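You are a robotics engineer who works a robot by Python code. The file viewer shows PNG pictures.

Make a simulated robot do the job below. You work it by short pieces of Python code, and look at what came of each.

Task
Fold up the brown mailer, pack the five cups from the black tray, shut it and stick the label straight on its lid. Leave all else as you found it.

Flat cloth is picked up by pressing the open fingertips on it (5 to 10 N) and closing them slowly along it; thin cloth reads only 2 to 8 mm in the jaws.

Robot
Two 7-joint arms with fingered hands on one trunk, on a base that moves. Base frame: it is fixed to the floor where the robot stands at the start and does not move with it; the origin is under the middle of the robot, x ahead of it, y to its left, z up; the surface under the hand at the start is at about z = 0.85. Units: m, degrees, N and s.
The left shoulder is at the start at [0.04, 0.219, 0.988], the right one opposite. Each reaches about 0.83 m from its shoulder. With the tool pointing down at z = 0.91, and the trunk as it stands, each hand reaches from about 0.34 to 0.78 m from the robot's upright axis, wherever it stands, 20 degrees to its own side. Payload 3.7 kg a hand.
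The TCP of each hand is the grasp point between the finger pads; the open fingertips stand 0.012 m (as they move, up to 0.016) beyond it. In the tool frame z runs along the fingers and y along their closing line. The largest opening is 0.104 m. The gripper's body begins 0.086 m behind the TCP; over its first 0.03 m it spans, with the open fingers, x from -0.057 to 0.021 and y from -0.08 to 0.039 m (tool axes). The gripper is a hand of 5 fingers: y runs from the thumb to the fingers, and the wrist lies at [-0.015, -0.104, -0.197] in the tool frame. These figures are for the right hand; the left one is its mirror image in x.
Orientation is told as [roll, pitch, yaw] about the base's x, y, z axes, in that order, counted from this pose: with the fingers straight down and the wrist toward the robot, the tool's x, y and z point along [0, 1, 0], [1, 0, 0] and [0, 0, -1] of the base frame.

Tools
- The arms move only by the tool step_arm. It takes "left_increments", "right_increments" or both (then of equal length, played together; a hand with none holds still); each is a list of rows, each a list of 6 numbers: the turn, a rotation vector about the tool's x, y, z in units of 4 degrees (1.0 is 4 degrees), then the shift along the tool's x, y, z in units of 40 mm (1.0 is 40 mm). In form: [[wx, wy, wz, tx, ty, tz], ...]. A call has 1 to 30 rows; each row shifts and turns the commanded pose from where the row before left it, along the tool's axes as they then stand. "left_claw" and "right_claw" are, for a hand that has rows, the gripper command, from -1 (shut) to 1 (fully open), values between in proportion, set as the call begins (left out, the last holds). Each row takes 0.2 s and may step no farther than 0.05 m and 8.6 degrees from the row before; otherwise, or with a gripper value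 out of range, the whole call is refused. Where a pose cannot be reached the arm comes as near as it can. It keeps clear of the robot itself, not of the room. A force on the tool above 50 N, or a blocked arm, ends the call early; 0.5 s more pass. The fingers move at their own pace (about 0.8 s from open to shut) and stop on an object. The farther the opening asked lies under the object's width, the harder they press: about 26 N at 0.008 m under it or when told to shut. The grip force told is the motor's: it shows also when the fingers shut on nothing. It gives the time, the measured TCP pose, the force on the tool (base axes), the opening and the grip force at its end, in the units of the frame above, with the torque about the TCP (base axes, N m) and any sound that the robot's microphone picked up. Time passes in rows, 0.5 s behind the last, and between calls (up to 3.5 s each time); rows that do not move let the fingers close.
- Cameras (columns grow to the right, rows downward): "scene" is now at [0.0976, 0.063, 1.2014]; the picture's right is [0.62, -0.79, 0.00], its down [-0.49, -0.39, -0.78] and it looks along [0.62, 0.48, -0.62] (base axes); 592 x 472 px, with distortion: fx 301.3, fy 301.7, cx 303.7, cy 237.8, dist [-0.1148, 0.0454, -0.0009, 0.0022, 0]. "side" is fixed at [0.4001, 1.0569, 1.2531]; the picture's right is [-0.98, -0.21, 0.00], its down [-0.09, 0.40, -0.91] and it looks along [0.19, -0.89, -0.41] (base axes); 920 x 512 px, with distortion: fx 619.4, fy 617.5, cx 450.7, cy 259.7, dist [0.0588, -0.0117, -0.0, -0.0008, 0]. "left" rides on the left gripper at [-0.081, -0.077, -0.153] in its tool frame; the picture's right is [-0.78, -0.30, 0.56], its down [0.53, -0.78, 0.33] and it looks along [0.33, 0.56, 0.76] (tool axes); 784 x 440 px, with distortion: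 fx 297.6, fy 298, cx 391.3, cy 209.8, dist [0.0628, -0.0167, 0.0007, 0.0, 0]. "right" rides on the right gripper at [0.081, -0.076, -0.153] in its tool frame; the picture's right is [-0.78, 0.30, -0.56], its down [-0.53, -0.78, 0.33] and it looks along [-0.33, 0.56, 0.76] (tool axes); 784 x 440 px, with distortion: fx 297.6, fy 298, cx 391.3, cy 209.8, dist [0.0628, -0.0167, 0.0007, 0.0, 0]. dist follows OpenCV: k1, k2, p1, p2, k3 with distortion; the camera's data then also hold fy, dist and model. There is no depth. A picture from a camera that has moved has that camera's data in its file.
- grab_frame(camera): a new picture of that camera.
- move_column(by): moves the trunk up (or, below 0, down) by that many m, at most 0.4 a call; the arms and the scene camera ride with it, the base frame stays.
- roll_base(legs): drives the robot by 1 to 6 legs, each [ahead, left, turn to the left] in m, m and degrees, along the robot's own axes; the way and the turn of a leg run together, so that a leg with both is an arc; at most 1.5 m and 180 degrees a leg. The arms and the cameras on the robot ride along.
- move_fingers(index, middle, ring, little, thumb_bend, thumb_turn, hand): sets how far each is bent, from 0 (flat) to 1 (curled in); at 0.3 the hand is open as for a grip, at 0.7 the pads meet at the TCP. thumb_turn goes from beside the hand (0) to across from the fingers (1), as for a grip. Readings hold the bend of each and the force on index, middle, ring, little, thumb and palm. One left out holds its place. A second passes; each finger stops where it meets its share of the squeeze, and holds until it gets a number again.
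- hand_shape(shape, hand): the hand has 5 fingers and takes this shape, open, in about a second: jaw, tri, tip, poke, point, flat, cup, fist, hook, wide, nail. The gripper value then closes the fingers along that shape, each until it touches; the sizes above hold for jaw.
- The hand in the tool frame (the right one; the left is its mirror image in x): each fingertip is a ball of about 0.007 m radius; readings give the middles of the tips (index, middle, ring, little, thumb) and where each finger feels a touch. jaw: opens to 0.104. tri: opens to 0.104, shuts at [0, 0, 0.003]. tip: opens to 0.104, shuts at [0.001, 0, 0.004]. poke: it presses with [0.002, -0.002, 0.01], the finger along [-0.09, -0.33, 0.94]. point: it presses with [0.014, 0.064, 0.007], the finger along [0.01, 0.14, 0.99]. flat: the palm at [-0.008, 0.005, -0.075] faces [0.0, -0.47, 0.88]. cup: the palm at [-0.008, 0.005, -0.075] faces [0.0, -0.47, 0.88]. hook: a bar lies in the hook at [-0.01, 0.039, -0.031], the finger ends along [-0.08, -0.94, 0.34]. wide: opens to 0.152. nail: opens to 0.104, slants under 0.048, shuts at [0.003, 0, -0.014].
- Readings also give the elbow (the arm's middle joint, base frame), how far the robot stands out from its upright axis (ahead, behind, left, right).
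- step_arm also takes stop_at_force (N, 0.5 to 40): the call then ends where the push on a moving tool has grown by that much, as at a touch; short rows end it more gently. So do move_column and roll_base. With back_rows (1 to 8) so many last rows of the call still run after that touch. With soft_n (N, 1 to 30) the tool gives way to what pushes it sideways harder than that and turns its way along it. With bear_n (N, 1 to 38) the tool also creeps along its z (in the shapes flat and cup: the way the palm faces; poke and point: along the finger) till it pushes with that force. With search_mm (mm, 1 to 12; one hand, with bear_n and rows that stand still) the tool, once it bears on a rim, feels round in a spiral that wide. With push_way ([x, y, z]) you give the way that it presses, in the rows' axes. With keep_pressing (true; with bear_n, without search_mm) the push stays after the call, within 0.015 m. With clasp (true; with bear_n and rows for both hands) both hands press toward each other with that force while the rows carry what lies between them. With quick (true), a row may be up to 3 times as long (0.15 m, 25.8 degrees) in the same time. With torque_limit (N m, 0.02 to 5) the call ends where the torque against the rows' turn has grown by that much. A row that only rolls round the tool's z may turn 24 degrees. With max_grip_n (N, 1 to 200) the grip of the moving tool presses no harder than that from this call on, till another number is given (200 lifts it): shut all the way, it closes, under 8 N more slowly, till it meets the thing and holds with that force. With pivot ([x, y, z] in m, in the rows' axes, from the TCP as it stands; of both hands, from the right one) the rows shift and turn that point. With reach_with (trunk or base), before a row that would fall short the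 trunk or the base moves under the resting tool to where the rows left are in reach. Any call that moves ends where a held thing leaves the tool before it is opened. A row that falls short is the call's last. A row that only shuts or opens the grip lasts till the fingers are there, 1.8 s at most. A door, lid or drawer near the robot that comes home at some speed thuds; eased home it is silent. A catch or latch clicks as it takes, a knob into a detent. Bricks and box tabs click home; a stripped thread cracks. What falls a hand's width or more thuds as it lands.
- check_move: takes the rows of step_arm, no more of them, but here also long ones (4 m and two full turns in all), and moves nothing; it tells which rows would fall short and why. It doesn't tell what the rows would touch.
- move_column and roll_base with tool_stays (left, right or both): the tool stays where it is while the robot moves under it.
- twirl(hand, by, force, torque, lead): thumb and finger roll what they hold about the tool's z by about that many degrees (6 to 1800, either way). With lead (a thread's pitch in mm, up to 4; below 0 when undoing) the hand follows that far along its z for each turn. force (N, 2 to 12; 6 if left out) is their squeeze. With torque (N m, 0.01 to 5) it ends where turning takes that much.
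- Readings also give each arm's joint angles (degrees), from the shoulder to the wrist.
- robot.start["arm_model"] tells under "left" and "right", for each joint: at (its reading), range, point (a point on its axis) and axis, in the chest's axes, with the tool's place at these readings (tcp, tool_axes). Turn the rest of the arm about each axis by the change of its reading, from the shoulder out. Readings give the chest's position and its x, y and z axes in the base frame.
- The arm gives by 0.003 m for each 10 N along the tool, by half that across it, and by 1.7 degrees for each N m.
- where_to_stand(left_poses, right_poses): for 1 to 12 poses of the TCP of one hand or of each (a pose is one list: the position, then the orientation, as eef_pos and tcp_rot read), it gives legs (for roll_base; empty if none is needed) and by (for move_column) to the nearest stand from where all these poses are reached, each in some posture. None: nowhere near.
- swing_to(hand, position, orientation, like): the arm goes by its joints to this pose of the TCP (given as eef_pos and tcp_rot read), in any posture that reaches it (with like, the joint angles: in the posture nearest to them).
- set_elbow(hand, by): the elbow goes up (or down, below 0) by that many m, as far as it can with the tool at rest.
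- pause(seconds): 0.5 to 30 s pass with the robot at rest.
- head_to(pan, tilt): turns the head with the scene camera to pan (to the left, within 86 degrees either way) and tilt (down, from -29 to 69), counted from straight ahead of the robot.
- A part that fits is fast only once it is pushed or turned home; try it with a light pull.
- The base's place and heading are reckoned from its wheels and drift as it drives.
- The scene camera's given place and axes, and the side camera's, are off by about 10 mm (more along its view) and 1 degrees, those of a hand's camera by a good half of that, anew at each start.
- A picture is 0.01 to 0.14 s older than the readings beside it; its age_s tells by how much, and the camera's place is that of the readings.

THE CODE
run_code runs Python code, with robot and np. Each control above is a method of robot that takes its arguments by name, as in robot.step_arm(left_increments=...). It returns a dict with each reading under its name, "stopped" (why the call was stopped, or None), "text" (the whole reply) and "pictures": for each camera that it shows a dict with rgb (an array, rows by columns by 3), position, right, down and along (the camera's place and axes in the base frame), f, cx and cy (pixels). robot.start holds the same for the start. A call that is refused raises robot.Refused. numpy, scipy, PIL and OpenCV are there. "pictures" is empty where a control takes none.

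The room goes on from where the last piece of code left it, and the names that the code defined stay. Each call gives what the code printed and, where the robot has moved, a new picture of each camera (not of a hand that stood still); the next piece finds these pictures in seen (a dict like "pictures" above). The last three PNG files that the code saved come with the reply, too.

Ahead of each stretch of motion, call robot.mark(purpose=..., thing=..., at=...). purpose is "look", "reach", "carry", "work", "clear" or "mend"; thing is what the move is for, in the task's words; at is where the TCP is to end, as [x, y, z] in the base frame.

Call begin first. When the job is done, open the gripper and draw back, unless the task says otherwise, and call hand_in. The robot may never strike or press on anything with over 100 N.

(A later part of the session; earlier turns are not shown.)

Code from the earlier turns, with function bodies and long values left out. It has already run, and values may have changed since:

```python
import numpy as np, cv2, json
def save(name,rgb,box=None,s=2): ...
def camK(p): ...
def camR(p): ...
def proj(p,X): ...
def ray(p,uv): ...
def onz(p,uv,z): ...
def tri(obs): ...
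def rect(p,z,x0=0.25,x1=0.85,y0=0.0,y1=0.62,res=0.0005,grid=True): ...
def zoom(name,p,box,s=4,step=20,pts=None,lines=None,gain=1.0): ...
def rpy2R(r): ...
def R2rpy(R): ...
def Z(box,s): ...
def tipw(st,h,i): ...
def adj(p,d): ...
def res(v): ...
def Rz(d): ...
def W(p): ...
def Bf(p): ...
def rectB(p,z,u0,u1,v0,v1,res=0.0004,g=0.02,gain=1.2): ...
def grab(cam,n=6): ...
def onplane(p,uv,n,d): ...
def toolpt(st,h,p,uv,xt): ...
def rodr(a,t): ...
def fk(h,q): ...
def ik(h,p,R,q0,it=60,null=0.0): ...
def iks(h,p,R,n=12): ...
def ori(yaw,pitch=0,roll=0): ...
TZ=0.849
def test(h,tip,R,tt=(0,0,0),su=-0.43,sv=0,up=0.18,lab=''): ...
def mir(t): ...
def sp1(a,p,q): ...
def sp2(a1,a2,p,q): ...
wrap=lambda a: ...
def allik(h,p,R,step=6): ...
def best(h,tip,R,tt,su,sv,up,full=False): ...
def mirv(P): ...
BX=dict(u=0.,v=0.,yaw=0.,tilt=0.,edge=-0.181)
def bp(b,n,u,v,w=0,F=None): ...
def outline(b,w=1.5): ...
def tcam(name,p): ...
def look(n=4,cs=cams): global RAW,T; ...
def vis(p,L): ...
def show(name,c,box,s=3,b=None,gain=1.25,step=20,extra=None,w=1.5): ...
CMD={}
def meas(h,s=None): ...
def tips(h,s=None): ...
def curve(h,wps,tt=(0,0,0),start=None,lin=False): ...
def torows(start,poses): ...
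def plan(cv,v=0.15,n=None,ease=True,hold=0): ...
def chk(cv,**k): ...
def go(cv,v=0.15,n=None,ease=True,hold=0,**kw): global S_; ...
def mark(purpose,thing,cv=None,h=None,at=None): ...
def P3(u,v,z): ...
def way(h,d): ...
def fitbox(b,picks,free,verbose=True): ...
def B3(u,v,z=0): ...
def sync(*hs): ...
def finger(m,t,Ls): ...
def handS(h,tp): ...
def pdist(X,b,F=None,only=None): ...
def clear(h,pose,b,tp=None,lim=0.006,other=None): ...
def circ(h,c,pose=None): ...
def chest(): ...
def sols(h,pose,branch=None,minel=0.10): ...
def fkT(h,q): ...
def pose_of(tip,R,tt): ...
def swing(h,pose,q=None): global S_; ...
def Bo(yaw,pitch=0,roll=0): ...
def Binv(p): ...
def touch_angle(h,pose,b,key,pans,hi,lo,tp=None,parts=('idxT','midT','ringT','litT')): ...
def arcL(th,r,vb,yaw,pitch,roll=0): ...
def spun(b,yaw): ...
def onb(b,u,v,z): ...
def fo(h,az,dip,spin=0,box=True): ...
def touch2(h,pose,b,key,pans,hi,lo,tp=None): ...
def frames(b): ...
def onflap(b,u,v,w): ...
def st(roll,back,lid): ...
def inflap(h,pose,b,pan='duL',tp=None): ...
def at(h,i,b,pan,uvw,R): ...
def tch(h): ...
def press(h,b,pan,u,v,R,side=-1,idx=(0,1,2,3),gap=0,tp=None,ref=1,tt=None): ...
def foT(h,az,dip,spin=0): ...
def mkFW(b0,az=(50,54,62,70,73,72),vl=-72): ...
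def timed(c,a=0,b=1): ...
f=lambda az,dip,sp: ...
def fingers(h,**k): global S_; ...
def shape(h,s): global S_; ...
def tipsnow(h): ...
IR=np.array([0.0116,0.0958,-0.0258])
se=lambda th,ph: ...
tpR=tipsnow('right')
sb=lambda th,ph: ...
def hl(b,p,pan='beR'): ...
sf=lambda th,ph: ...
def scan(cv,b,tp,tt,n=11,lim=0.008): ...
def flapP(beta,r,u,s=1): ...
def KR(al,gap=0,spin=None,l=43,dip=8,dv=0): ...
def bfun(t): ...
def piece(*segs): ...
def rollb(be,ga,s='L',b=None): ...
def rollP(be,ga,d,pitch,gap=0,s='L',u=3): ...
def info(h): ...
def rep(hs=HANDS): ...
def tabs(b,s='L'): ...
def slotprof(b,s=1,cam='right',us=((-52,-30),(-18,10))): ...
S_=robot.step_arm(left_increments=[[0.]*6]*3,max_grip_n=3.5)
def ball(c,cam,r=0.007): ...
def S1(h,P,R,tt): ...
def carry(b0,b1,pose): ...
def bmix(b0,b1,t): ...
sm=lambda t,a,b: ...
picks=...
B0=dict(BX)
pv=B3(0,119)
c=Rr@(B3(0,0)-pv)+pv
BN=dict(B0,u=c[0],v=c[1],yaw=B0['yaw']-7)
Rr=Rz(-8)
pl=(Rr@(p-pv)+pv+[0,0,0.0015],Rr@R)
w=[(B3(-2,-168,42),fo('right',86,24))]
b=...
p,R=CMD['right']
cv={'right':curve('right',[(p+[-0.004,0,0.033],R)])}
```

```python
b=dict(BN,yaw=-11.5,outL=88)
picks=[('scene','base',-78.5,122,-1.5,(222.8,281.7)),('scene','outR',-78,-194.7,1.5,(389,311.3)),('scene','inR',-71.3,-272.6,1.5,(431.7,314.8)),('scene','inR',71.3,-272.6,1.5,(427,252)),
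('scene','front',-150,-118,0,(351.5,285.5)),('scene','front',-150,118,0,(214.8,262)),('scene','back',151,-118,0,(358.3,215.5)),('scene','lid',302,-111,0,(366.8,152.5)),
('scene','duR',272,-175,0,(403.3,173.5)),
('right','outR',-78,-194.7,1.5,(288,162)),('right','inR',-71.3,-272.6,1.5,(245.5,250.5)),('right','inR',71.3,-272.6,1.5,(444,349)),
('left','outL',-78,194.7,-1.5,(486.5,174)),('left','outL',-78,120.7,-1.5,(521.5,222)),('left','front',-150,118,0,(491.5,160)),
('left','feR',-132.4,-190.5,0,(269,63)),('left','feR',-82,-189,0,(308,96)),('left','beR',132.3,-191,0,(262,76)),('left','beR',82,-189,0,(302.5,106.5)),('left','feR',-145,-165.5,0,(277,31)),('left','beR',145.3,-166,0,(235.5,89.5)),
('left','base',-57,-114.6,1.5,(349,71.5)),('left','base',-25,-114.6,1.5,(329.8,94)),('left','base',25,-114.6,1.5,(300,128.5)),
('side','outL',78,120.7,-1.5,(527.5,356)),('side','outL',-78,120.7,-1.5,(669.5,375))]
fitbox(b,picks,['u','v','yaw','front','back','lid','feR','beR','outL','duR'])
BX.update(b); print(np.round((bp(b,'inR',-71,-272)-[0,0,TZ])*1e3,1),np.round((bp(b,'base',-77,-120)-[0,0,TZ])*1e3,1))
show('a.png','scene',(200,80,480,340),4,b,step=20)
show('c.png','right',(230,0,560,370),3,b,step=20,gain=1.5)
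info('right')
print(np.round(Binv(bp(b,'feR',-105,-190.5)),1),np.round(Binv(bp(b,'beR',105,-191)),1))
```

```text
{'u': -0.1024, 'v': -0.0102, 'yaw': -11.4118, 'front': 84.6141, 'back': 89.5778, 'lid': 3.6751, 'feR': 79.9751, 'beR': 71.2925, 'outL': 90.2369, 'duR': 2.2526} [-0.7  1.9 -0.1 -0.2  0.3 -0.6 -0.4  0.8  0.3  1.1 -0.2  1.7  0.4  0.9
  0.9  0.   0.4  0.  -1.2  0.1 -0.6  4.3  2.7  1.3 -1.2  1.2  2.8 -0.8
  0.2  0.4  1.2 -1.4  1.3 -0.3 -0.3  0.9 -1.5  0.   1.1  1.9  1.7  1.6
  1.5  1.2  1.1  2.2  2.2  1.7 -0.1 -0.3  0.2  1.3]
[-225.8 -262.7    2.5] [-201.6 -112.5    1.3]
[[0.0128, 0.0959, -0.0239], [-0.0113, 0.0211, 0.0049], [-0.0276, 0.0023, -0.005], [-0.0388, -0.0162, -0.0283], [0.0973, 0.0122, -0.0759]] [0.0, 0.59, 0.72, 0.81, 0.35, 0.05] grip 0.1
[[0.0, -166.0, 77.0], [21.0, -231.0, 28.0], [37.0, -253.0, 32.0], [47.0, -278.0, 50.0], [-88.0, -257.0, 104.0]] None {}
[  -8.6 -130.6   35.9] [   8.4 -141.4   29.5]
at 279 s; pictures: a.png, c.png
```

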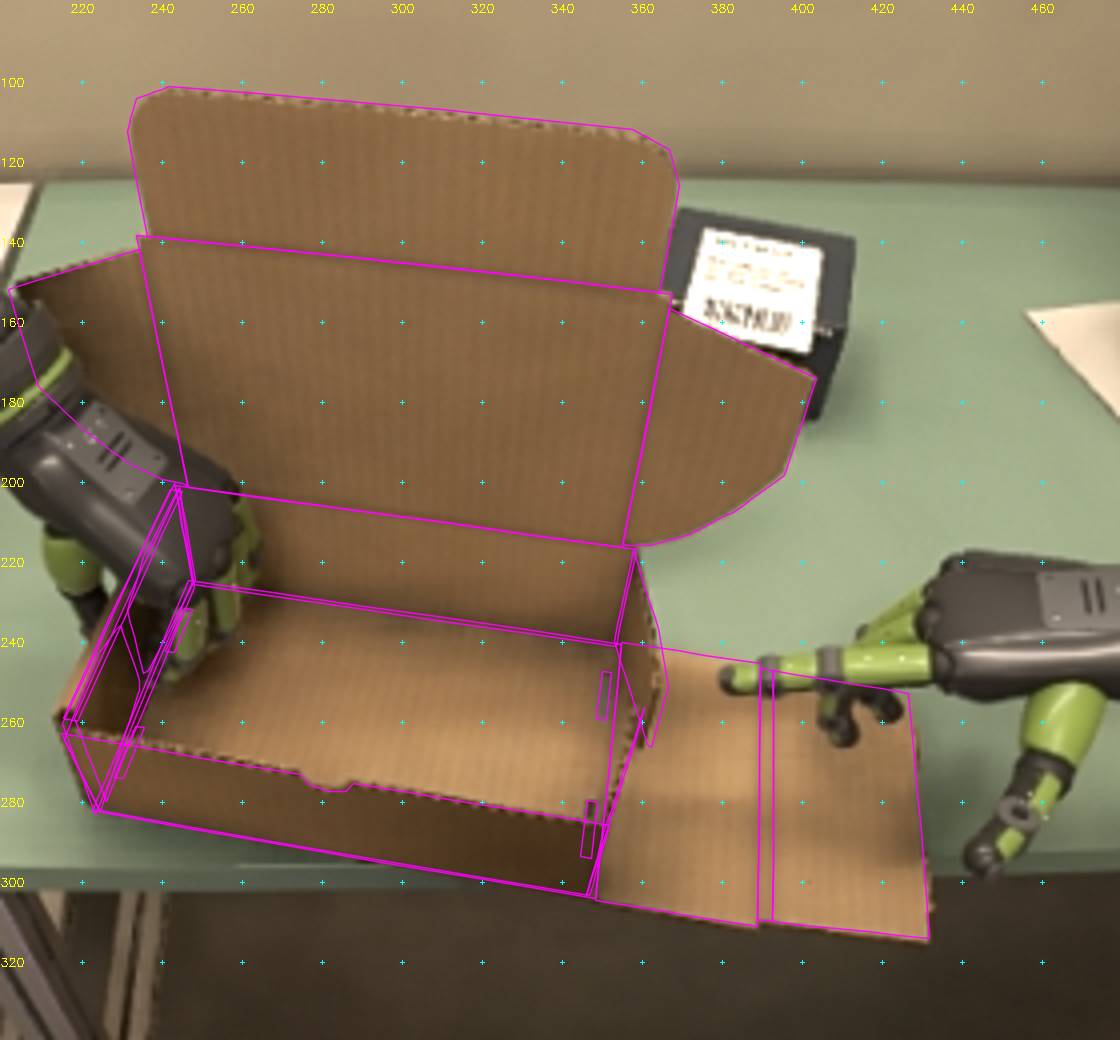

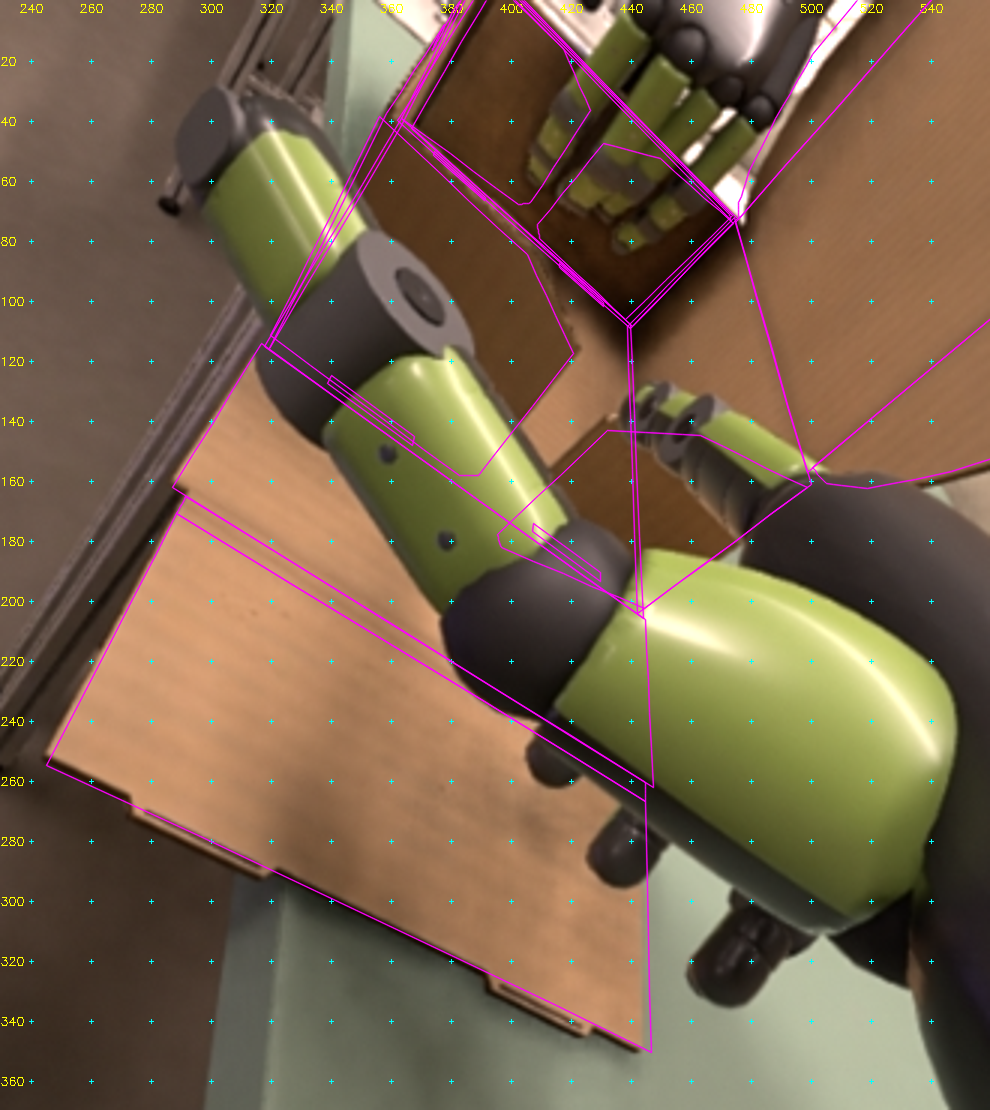

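```python
BX.update(feR=82,beR=74,outL=89)
tpJaw=np.array([[0.006,0.059,0.003],[-0.011,0.059,0.004],[-0.028,0.06,0],[-0.043,0.057,-0.019],[0,-0.06,0.002]]); tpJawL=tpJaw*[-1,1,1]
print(clear('left',meas('left'),BX,tpJawL,0.008))
LM=tpJawL[1]*[0,1,1]
for vv,pt in((36,-5),(36,-8),(30,-8),(30,-12)):
    R=Bo(-90,pt); P=B3(-14,vv,10); print(vv,pt,np.round(Binv(P-R@LM)),clear('left',(P-R@LM,R),BX,tpJawL,0.008),S1('left',P,R,LM))
```

```text
{'flange/duL': 2}
36 -5 [-14.  94.  19.] {'idxT/base': 1, 'midT/base': 0, 'ringT/base': 4, 'thb/feL': 4, 'thb/outL': 1, 'thb/topL': 1, 'thb/inL': 5, 'idxT/table': 3, 'midT/table': 3, 'ringT/table': 6} [(49, [81, 37, -90, 85, 111, -66, -61])]
36 -8 [-14.  94.  22.] {'idxT/base': 1, 'midT/base': 0, 'ringT/base': 4, 'thb/feL': 4, 'thb/outL': -2, 'thb/topL': -2, 'thb/inL': 5, 'idxT/table': 3, 'midT/table': 3, 'ringT/table': 6} [(51, [86, 36, -96, 86, 112, -64, -60])]
30 -8 [-14.  88.  22.] {'idxT/base': 1, 'midT/base': 0, 'ringT/base': 4, 'thb/feL': 1, 'thb/outL': -7, 'thb/topL': -7, 'thb/inL': -1, 'idxT/table': 3, 'midT/table': 3, 'ringT/table': 6} [(51, [86, 35, -96, 86, 112, -64, -59])]
30 -12 [-14.  87.  26.] {'idxT/base': 1, 'midT/base': 0, 'ringT/base': 3, 'thb/feL': 1, 'thb/outL': -2, 'thbT/outL': 7, 'thb/topL': -2, 'thb/inL': -1, 'idxT/table': 3, 'midT/table': 3, 'ringT/table': 6} [(49, [87, 34, -96, 87, 108, -66, -55])]
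at 279 s; pictures: none, as the robot has not moved
```

```python
robot.mark(purpose='reach',thing='floor of the mailer',at=[round(float(x),4) for x in W(B3(-14,102,12))])
shape('left','jaw')
print(S_['right_fingertips'],S_['right_bend'])
look(4)
show('a.png','scene',(200,80,480,340),4,BX,step=20)
cl=curve('left',[(B3(-14,45,18),Bo(-90,-4)),(B3(-14,44,4),Bo(-90,-4))],LM)
tpn=np.array(S_['right_fingertips'])
c1=curve('right',[(B3(17,-152,53),fo('right',84,12)),(B3(18,-119.5,49),fo('right',84,12))],IR)
c2=curve('right',[(B3(12,-146,54),fo('right',82,12)),(B3(-62,-205,58),fo('right',62,12,8)),(B3(-112,-262,18),fo('right',52,10,15)),(B3(-104,-268,-18),fo('right',52,10,15)),(B3(-58,-250,-20),fo('right',52,10,15))],IR,start=c1[0](1))
scan({'right':c1},BX,{'right':tpn,'left':tpJawL},{'right':IR},n=5,lim=0.012)
scan({'right':c2},dict(BX,beR=95),{'right':tpn,'left':tpJawL},{'right':IR},n=13,lim=0.012)
scan({'left':cl},BX,{'right':tpn,'left':tpJawL},{'left':LM},n=4,lim=0.006)
```

```text
t 279.7 stopped: None {}
  left tcp [-87.5  95.8  34.3] err [ 2.4  0.9 -0.1] 0.2deg F [-0.3  0.  -0.3] ff [0.0, 0.0, 0.0, 0.0, 0.0, 0.1] open 0.0968 q [71, 33, -70, 78, 105, -84, -71] elb z 0.21
[[-0.006, 0.0566, 0.0036], [0.0128, 0.0535, 0.0047], [0.0274, 0.0522, 0.0019], [0.0439, 0.0527, -0.0157], [0.0001, -0.0598, 0.002]] [0.32, 0.34, 0.35, 0.36, 0.33, 0.98]
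[[0.0128, 0.0959, -0.0239], [-0.0103, 0.0017, -0.0041], [-0.0238, -0.0131, -0.0188], [-0.0376, -0.0189, -0.033], [0.1003, 0.0072, -0.0789]] [0.0, 0.74, 0.8, 0.84, 0.35, 0.05]
0.00 r [1, -170, 75] {} 43
0.25 r [9, -165, 63] {'mid/inR': 10, 'midT/inR': -2, 'ringT/inR': 6, 'midT/table': 1, 'ringT/table': 10} 46
0.50 r [15, -156, 55] {'idxT/beR': 9, 'mid/topR': 9, 'midT/topR': 9, 'mid/inR': -4, 'midT/inR': -8, 'ring/inR': -1, 'ringT/inR': -7, 'lit/inR': 7, 'litT/inR': -1, 'mid/table': -1, 'midT/table': -8, 'ring/table': 2, 'ringT/table': -7, 'lit/table': 10, 'litT/table': 3} 49
0.75 r [19, -143, 51] {'idx/beR': 10, 'idxT/beR': -3, 'mid/outR': 0, 'midT/outR': 0, 'mid/topR': -7, 'midT/topR': -7, 'mid/inR': -9, 'midT/inR': -9, 'ring/inR': -8, 'ringT/inR': -8, 'lit/inR': 0, 'litT/inR': -8, 'mid/table': -7, 'midT/table': -8, 'ring/table': -4, 'ringT/table': -8, 'lit/table': 3, 'litT/table': -4} 50
1.00 r [18, -120, 49] {'idx/beR': -6, 'idxT/beR': -6, 'mid/outR': -8, 'midT/outR': -8, 'ring/outR': -3, 'ringT/outR': -3, 'mid/topR': 4, 'midT/topR': 2, 'ring/topR': -9, 'ringT/topR': -9, 'lit/topR': 6, 'litT/topR': 6, 'mid/inR': 11, 'midT/inR': 7, 'ring/inR': -9, 'ringT/inR': -9, 'lit/inR': -2, 'litT/inR': -9, 'mid/table': -8, 'midT/table': -8, 'ring/table': -6, 'ringT/table': -8, 'lit/table': 2, 'litT/table': -6} 49
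0.00 r [18, -120, 49] {'idx/beR': 11, 'idxT/beR': -3, 'mid/outR': -8, 'midT/outR': -8, 'ring/outR': -3, 'ringT/outR': -3, 'mid/topR': 4, 'midT/topR': 2, 'ring/topR': -9, 'ringT/topR': -9, 'lit/topR': 6, 'litT/topR': 6, 'mid/inR': 11, 'midT/inR': 7, 'ring/inR': -9, 'ringT/inR': -9, 'lit/inR': -2, 'litT/inR': -9, 'mid/table': -8, 'midT/table': -8, 'ring/table': -6, 'ringT/table': -8, 'lit/table': 2, 'litT/table': -6} 49
0.08 r [13, -144, 54] {'mid/outR': 2, 'midT/outR': 2, 'mid/topR': -5, 'midT/topR': -5, 'mid/inR': -7, 'midT/inR': -7, 'ring/inR': -5, 'ringT/inR': -9, 'lit/inR': 3, 'litT/inR': -5, 'mid/table': -4, 'midT/table': -8, 'ring/table': -1, 'ringT/table': -8, 'lit/table': 6, 'litT/table': -1} 46
0.17 r [0, -161, 56] {'mid/inR': -6, 'midT/inR': -6, 'ring/inR': -5, 'ringT/inR': -9, 'lit/inR': 2, 'litT/inR': -5, 'mid/table': -3, 'midT/table': -8, 'ring/table': -1, 'ringT/table': -8, 'lit/table': 6, 'litT/table': -1} 39
0.25 r [-20, -176, 57] {'mid/inR': -6, 'midT/inR': -6, 'ring/inR': -5, 'ringT/inR': -9, 'lit/inR': 2, 'litT/inR': 2, 'mid/table': -2, 'midT/table': -8, 'ring/table': -1, 'ringT/table': -8, 'lit/table': 6, 'litT/table': -2} 31
0.33 r [-43, -190, 58] {'mid/inR': -6, 'midT/inR': -6, 'ring/inR': -5, 'ringT/inR': -5} 24
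0.42 r [-62, -205, 58] {'mid/inR': -1, 'midT/inR': -1, 'ring/inR': 7, 'ringT/inR': 7} 18
0.50 r [-81, -223, 53] {} 16
0.58 r [-99, -243, 41] {} 13
0.67 r [-111, -258, 26] {} 8
0.75 r [-110, -265, 4] {} 14
0.83 r [-104, -268, -18] {} 14
0.92 r [-87, -263, -20] {} 20
1.00 r [-58, -250, -20] {'idx/inR': 0, 'idxT/inR': 4} 26
0.00 l [-19, 48, 27] {'flange/duL': 4} 42
0.33 l [-16, 46, 25] {} 44
0.67 l [-14, 45, 19] {} 47
1.00 l [-14, 44, 4] {'idxT/base': -5, 'midT/base': -6, 'ringT/base': -2, 'thb/outL': 3, 'thb/topL': 3, 'idxT/table': -3, 'midT/table': -3, 'ringT/table': 0, 'thbT/table': 6} 49
at 280 s; pictures: scene, right, left, side, a.png
```

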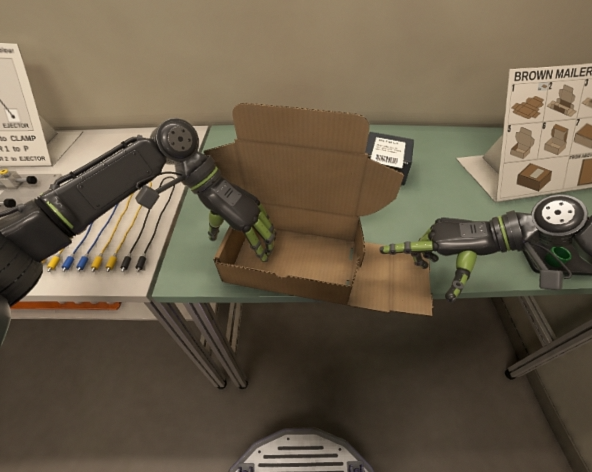

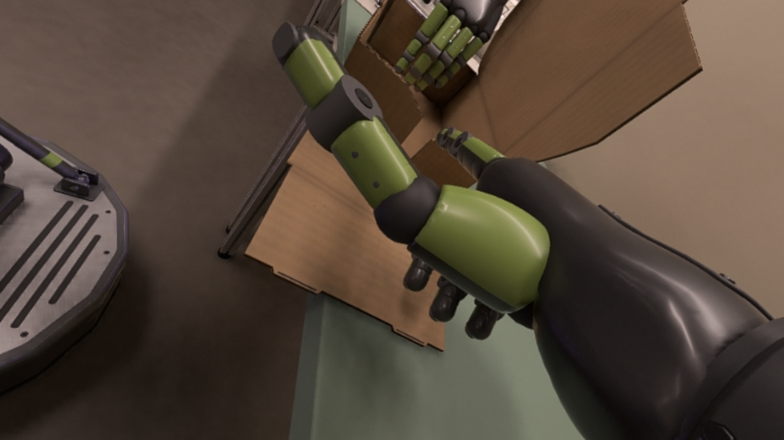

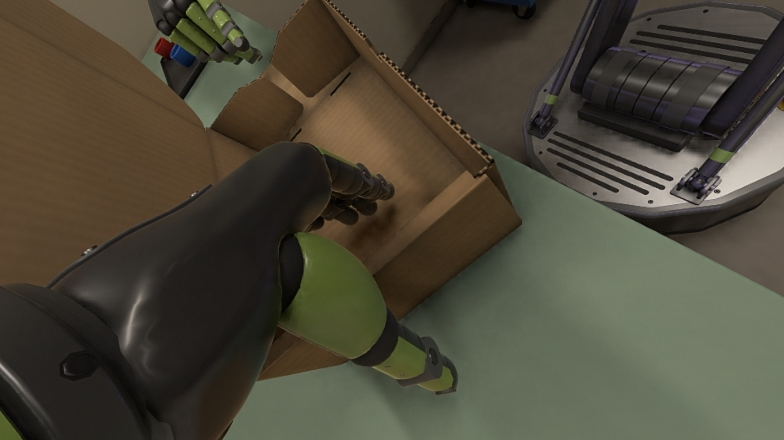

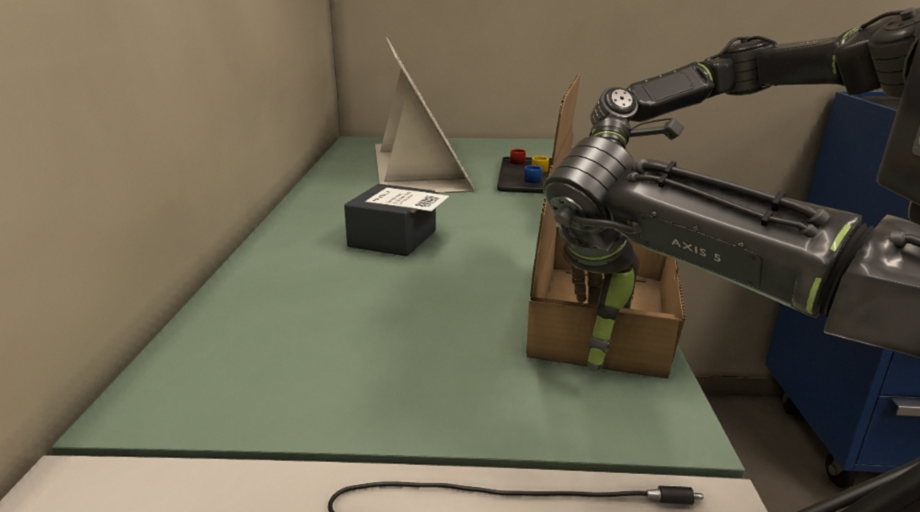

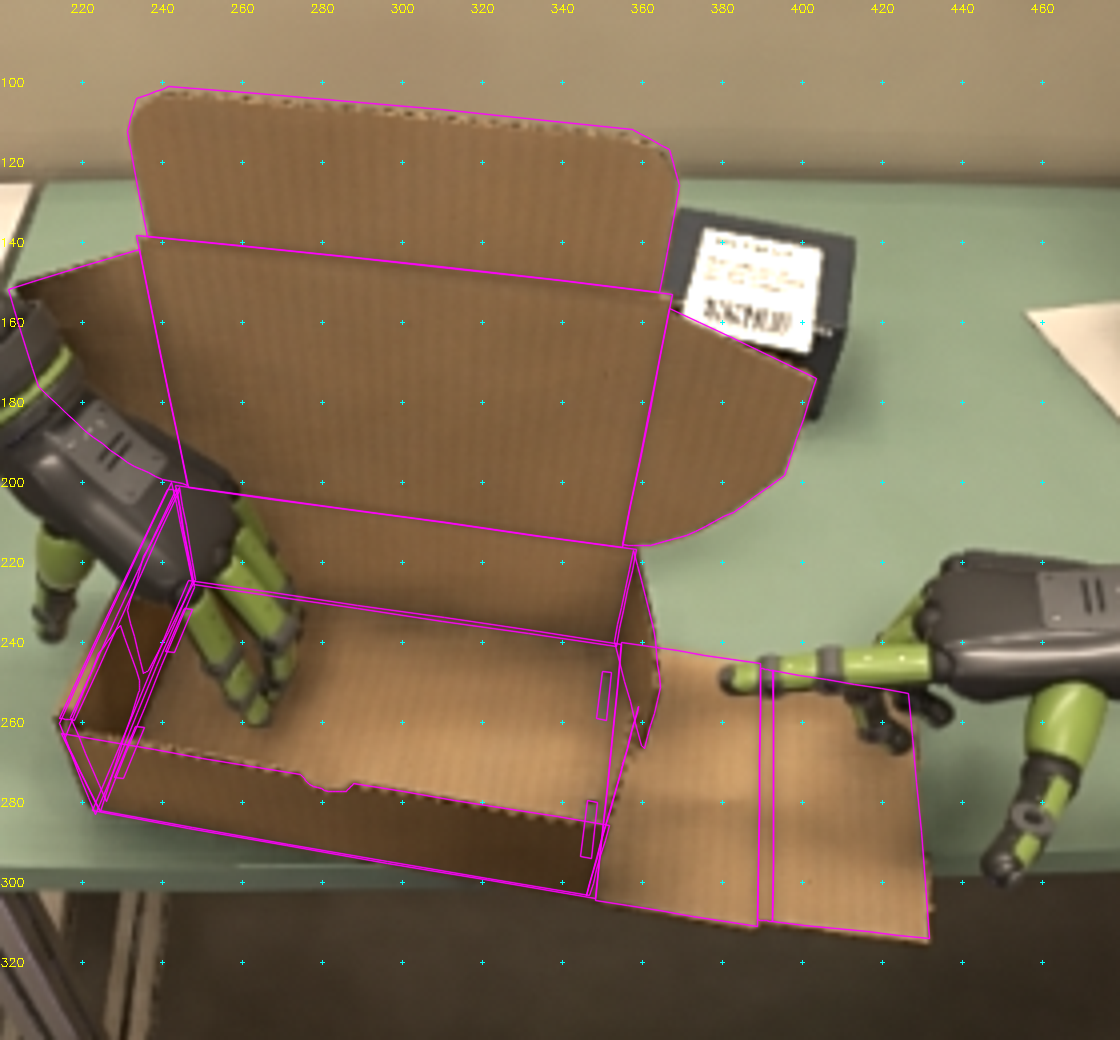

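```python
c1=curve('right',[(B3(17,-152,56),fo('right',84,36)),(B3(18,-120,47),fo('right',84,38))],IR)
c2=curve('right',[(B3(12,-146,54),fo('right',82,37)),(B3(-62,-215,62),fo('right',70,26,8)),(B3(-106,-268,18),fo('right',62,12,15)),(B3(-100,-276,-19),fo('right',61,8,15)),(B3(-57,-254,-21),fo('right',60,8,15))],IR,start=c1[0](1))
scan({'right':c1},BX,{'right':tpn,'left':tpJawL},{'right':IR},n=5,lim=0.012)
scan({'right':c2},dict(BX,beR=95),{'right':tpn,'left':tpJawL},{'right':IR},n=13,lim=0.012)
sp=[(3,131,-55,60,8,15),(22,124,-46,64,8,12),(46,110,-36,72,10,8),(70,88,-28,80,14,4),(88,66,-24,84,18,0)]
c3=curve('right',[(flapP(be,r,u,-1),fo('right',az,dp,s)) for be,r,u,az,dp,s in sp],IR,start=c2[0](1))
for t in np.linspace(0,1,11):
    ps=c3[0](t); a=touch2('right',ps,BX,'outR',['outR','topR','inR'],120,-5,tpn); 
    print('%.1f'%t,np.round(Binv(ps[0]+ps[1]@IR)),a,clear('right',ps,dict(BX,outR=a[0] if a else 0,beR=95),tpn,0.010),round(sols('right',ps,False)[0][0]))
```

```text
0.00 r [1, -170, 75] {} 43
0.25 r [10, -165, 66] {} 42
0.50 r [16, -156, 58] {'idxT/beR': 9} 41
0.75 r [19, -142, 52] {'idx/beR': 6, 'idxT/beR': -2} 40
1.00 r [18, -120, 47] {'idx/beR': -2, 'idxT/beR': -2, 'midT/inR': 11} 40
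0.00 r [18, -120, 47] {'idx/beR': 6, 'idxT/beR': -2, 'midT/inR': 11} 40
0.08 r [13, -144, 54] {} 37
0.17 r [1, -162, 57] {} 33
0.25 r [-18, -179, 59] {'midT/inR': 12} 27
0.33 r [-40, -196, 61] {} 22
0.42 r [-59, -212, 62] {} 18
0.50 r [-76, -229, 58] {} 17
0.58 r [-93, -248, 45] {} 19
0.67 r [-105, -263, 27] {} 22
0.75 r [-105, -272, 5] {} 20
0.83 r [-100, -276, -19] {} 22
0.92 r [-86, -270, -20] {} 23
1.00 r [-57, -254, -21] {'idx/inR': 3, 'idxT/inR': 6} 30
0.0 [ -57. -254.  -21.] (-2.0, 'idx', 'inR', [-69, -278, -6]) {'idx/inR': -2, 'idxT/inR': 1} 30
0.1 [ -55. -252.   -2.] (6.0, 'idx', 'inR', [-67, -276, -9]) {'idx/inR': 0, 'idxT/inR': 2} 30
0.2 [ -52. -248.   17.] (13.0, 'idx', 'inR', [-64, -274, -9]) {'idx/inR': -1, 'idxT/inR': 0} 30
0.3 [ -47. -242.   34.] (20.0, 'idx', 'inR', [-53, -260, -8]) {'idx/inR': -2, 'idxT/inR': -2} 31
0.4 [ -43. -233.   50.] (28.0, 'idx', 'inR', [-49, -257, -9]) {'idx/inR': -1, 'idxT/inR': -1} 30
0.5 [ -40. -219.   65.] (37.0, 'idxT', 'inR', [-41, -235, -9]) {'idx/inR': 0, 'idxT/inR': 0} 29
0.6 [ -36. -204.   74.] (45.0, 'idxT', 'inR', [-37, -229, -7]) {'idx/inR': 1, 'idxT/inR': -2} 30
0.7 [ -32. -186.   79.] (54.0, 'idxT', 'inR', [-33, -219, -7]) {'idx/inR': 3, 'idxT/inR': -2, 'midT/table': 9} 30
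0.8 [ -29. -166.   81.] (66.0, 'idxT', 'inR', [-30, -210, -9]) {'idxT/outR': 9, 'idxT/topR': 3, 'idx/inR': 8, 'idxT/inR': 0} 32
0.9 [ -26. -149.   78.] (76.0, 'idxT', 'topR', [-27, -200, -8]) {'idxT/outR': 1, 'idxT/topR': -1, 'idx/inR': 9, 'idxT/inR': -1} 33
1.0 [ -24. -132.   67.] (88.0, 'idxT', 'outR', [-25, -185, -8]) {'idxT/feR': -4, 'idxT/outR': -1, 'idxT/topR': 4, 'idxT/inR': 8, 'midT/table': 4} 35
at 280 s; pictures: none, as the robot has not moved
```

```python
cv={'left':timed(cl,0,0.6),'right':timed(c1,0.15,1)}
mark('work','back-right ear of the mailer',cv,h='right')
go(cv,n=8)
info('left'); print(S_['right_bend'])
if not S_['stopped']:
    cv={'right':c2}; mark('reach','right side flap of the mailer',cv)
    go(cv,v=0.15); info('right')
look(4)
show('a.png','scene',(200,180,480,360),4,dict(BX,beR=92),step=20)
show('b.png','left',(190,0,550,260),3.2,dict(BX,beR=92),step=20,gain=1.5)
```

```text
extra {'stopped in row 1 (left hand)': 'the held thing left the tool; the commanded pose is now the measured one'}
t 280.4 stopped: stopped in row 1 (left hand): the held thing left the tool; the commanded pose is now the measured one {}
  left tcp [-87.5  95.8  34.2] err [0. 0. 0.] 0.0deg F [ 0.  -0.4 -0.5] ff [0.0, 0.0, 0.0, 0.1, 0.1, 0.0] open 0.0981 q [71, 33, -70, 78, 105, -84, -71] elb z 0.21
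  right tcp [-143.4 -259.2   27.1] err [0. 0. 0.] 0.0deg F [-0.9 -0.6  0.1] ff [0.1, 0.0, 0.0, 0.0, 0.1, 0.0] open 0.1261 q [59, 72, -73, 102, 128, -49, -69] elb z 0.25
[[-0.0061, 0.0536, 0.0037], [0.0112, 0.0592, 0.0041], [0.027, 0.059, 0.0003], [0.0425, 0.0563, -0.0197], [0.0001, -0.0607, 0.0023]] [0.33, 0.3, 0.3, 0.3, 0.34, 0.97] grip 0.1
[[-21.0, 55.0, 28.0], [-5.0, 47.0, 27.0], [10.0, 44.0, 31.0], [26.0, 43.0, 51.0], [4.0, 167.0, 35.0]] None {'stopped in row 1 (left hand)': 'the held thing left the tool; the commanded pose is now the measured one'}
[0.0, 0.81, 0.85, 0.86, 0.34, 0.04]
at 282 s; pictures: scene, right, side, a.png, b.png
```

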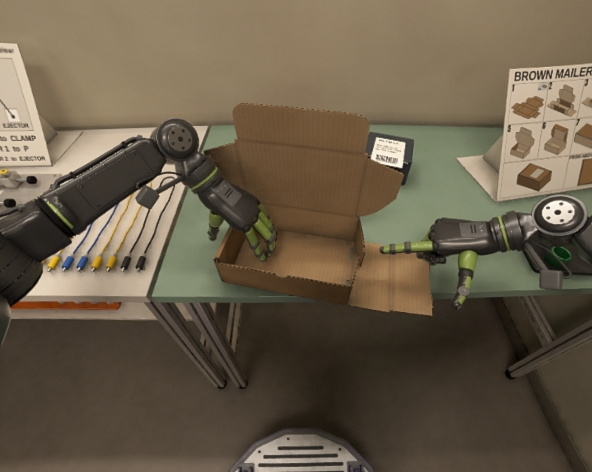

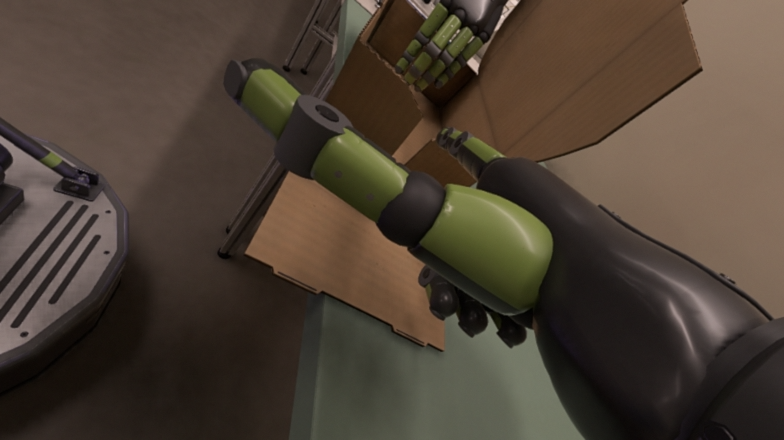

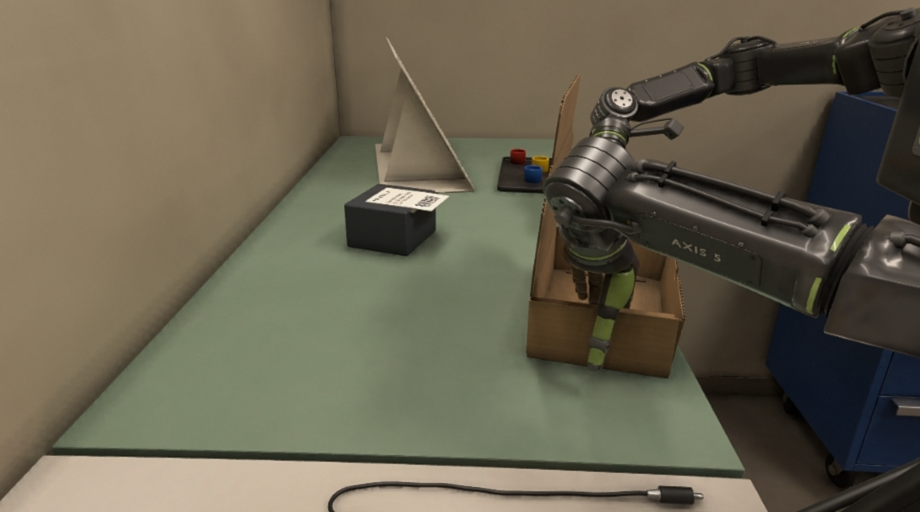

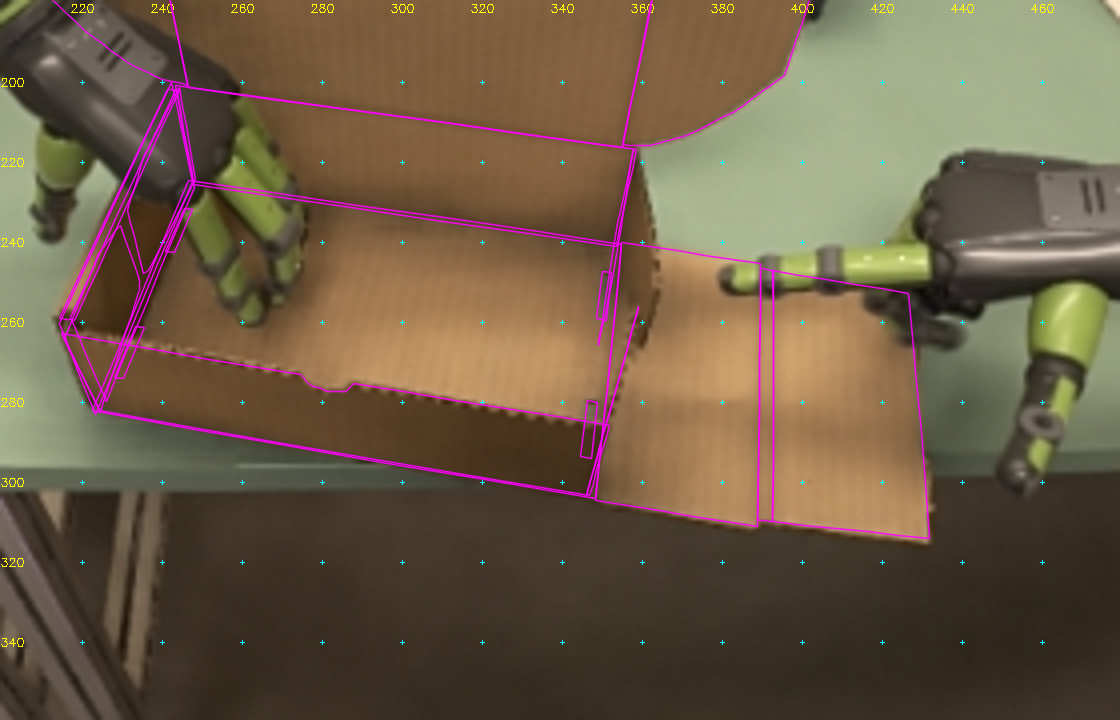

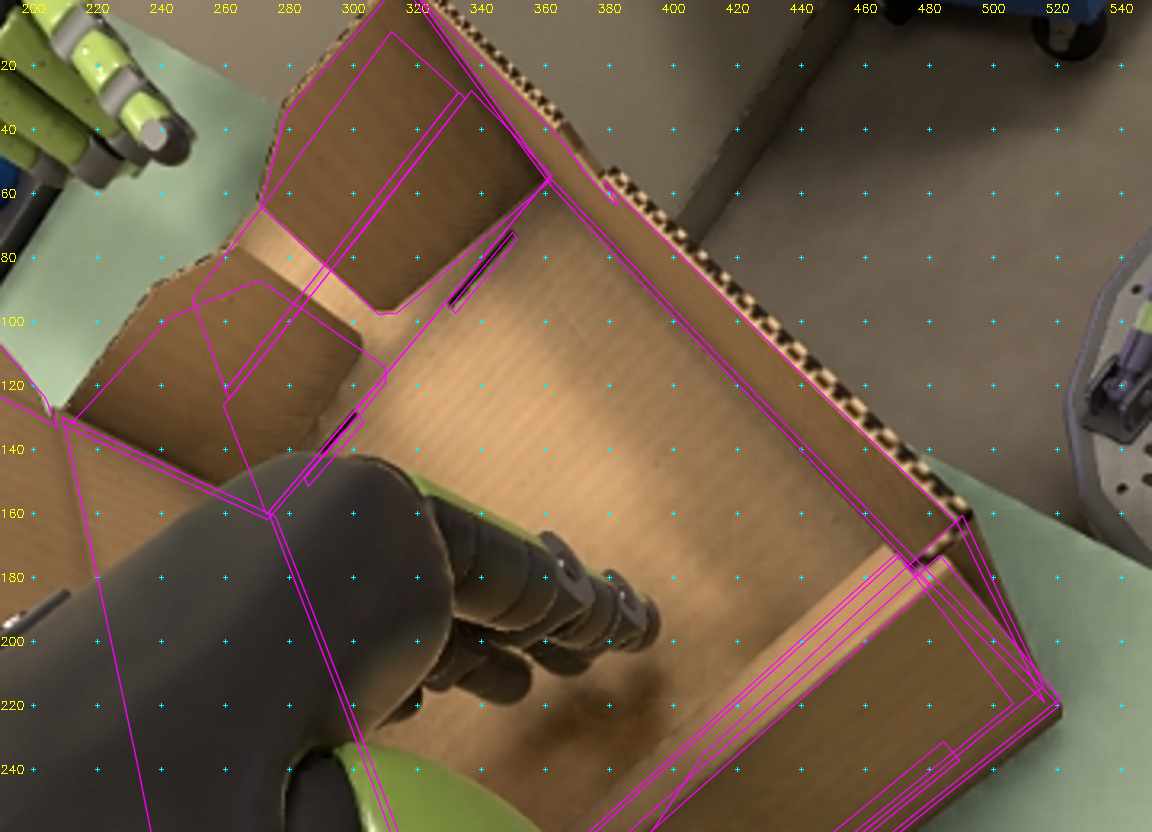

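```python
cl=curve('left',[(B3(-14,45,18),Bo(-90,-4)),(B3(-14,44,4),Bo(-90,-4))],LM)
c1=curve('right',[(B3(17,-152,57),fo('right',84,36)),(B3(18,-119.5,49),fo('right',84,38))],IR)
c2=curve('right',[(B3(12,-146,55),fo('right',82,37)),(B3(-62,-215,63),fo('right',70,26,8)),(B3(-106,-268,18),fo('right',62,12,15)),(B3(-100,-276,-19),fo('right',61,8,15)),(B3(-57,-254,-21),fo('right',60,8,15))],IR,start=c1[0](1))
cv={'left':timed(cl,0,0.6),'right':timed(c1,0.15,1)}
mark('work','back-right ear of the mailer',cv,h='right')
go(cv,n=8,left_claw=1)
info('left'); print(S_['right_bend'])
if not S_['stopped']:
    cv={'right':c2}; mark('reach','right side flap of the mailer',cv)
    go(cv,v=0.15); info('right')
look(4)
show('a.png','scene',(200,180,480,360),4,dict(BX,beR=92),step=20)
show('b.png','left',(190,0,550,260),3.2,dict(BX,beR=92),step=20,gain=1.5)
```

```text
t 285.3 stopped: None {}
  left tcp [-97.   92.5  18.7] err [-1.2 -0.6  6.6] 1.6deg F [-1.9  3.7 14.3] ff [0.1, 13.5, 0.0, 0.0, 0.0, 0.0] open 0.0981 q [68, 37, -70, 84, 101, -76, -61] elb z 0.21
  right tcp [-127.1 -225.6   19.6] err [-1.5 -0.7 -0.3] 0.3deg F [-0.7 -0.2 -0.1] ff [0.2, 0.0, 0.0, 0.1, 0.0, 0.1] open 0.1337 q [69, 62, -79, 104, 102, -52, -40] elb z 0.25
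[[-0.0061, 0.0536, 0.0037], [0.0111, 0.0578, 0.0046], [0.027, 0.059, 0.0003], [0.0425, 0.0563, -0.0197], [0.0001, -0.0607, 0.0023]] [0.33, 0.31, 0.3, 0.3, 0.34, 0.97] grip 0.1
[[-21.0, 48.0, 13.0], [-4.0, 44.0, 12.0], [12.0, 43.0, 16.0], [27.0, 45.0, 36.0], [-15.0, 162.0, 19.0]] [None, [0.0078, 0.0613, 0.0125], None, None, None] {}
[0.0, 0.95, 0.95, 0.95, 0.33, 0.02]
t 289.5 stopped: None {}
  left tcp [-97.2  92.6  18.3] err [-1.4 -0.6  6.2] 1.5deg F [ 1.2  3.5 10.3] ff [0.0, 11.4, 0.0, 0.1, 0.0, 0.0] open 0.0981 q [68, 37, -70, 84, 101, -76, -61] elb z 0.21
  right tcp [-258.7 -291.7  -94.8] err [ 1.9  0.3 -0.9] 0.1deg F [-0.8  0.9 -0.2] ff [0.0, 0.1, 0.0, 0.0, 0.1, 0.0] open 0.1337 q [-27, 27, 22, 106, 102, -64, -67] elb z 0.05
[[0.0128, 0.0959, -0.0239], [-0.0093, -0.0125, -0.0484], [-0.0245, -0.0149, -0.0551], [-0.0419, -0.0166, -0.0589], [0.1042, -0.0097, -0.0727]] [0.0, 0.95, 0.95, 0.95, 0.33, 0.02] grip 0.0
[[-56.0, -252.0, -23.0], [-102.0, -347.0, -64.0], [-91.0, -360.0, -63.0], [-78.0, -372.0, -66.0], [-195.0, -301.0, -13.0]] None {}
at 292 s; pictures: scene, right, left, side, a.png, b.png
```

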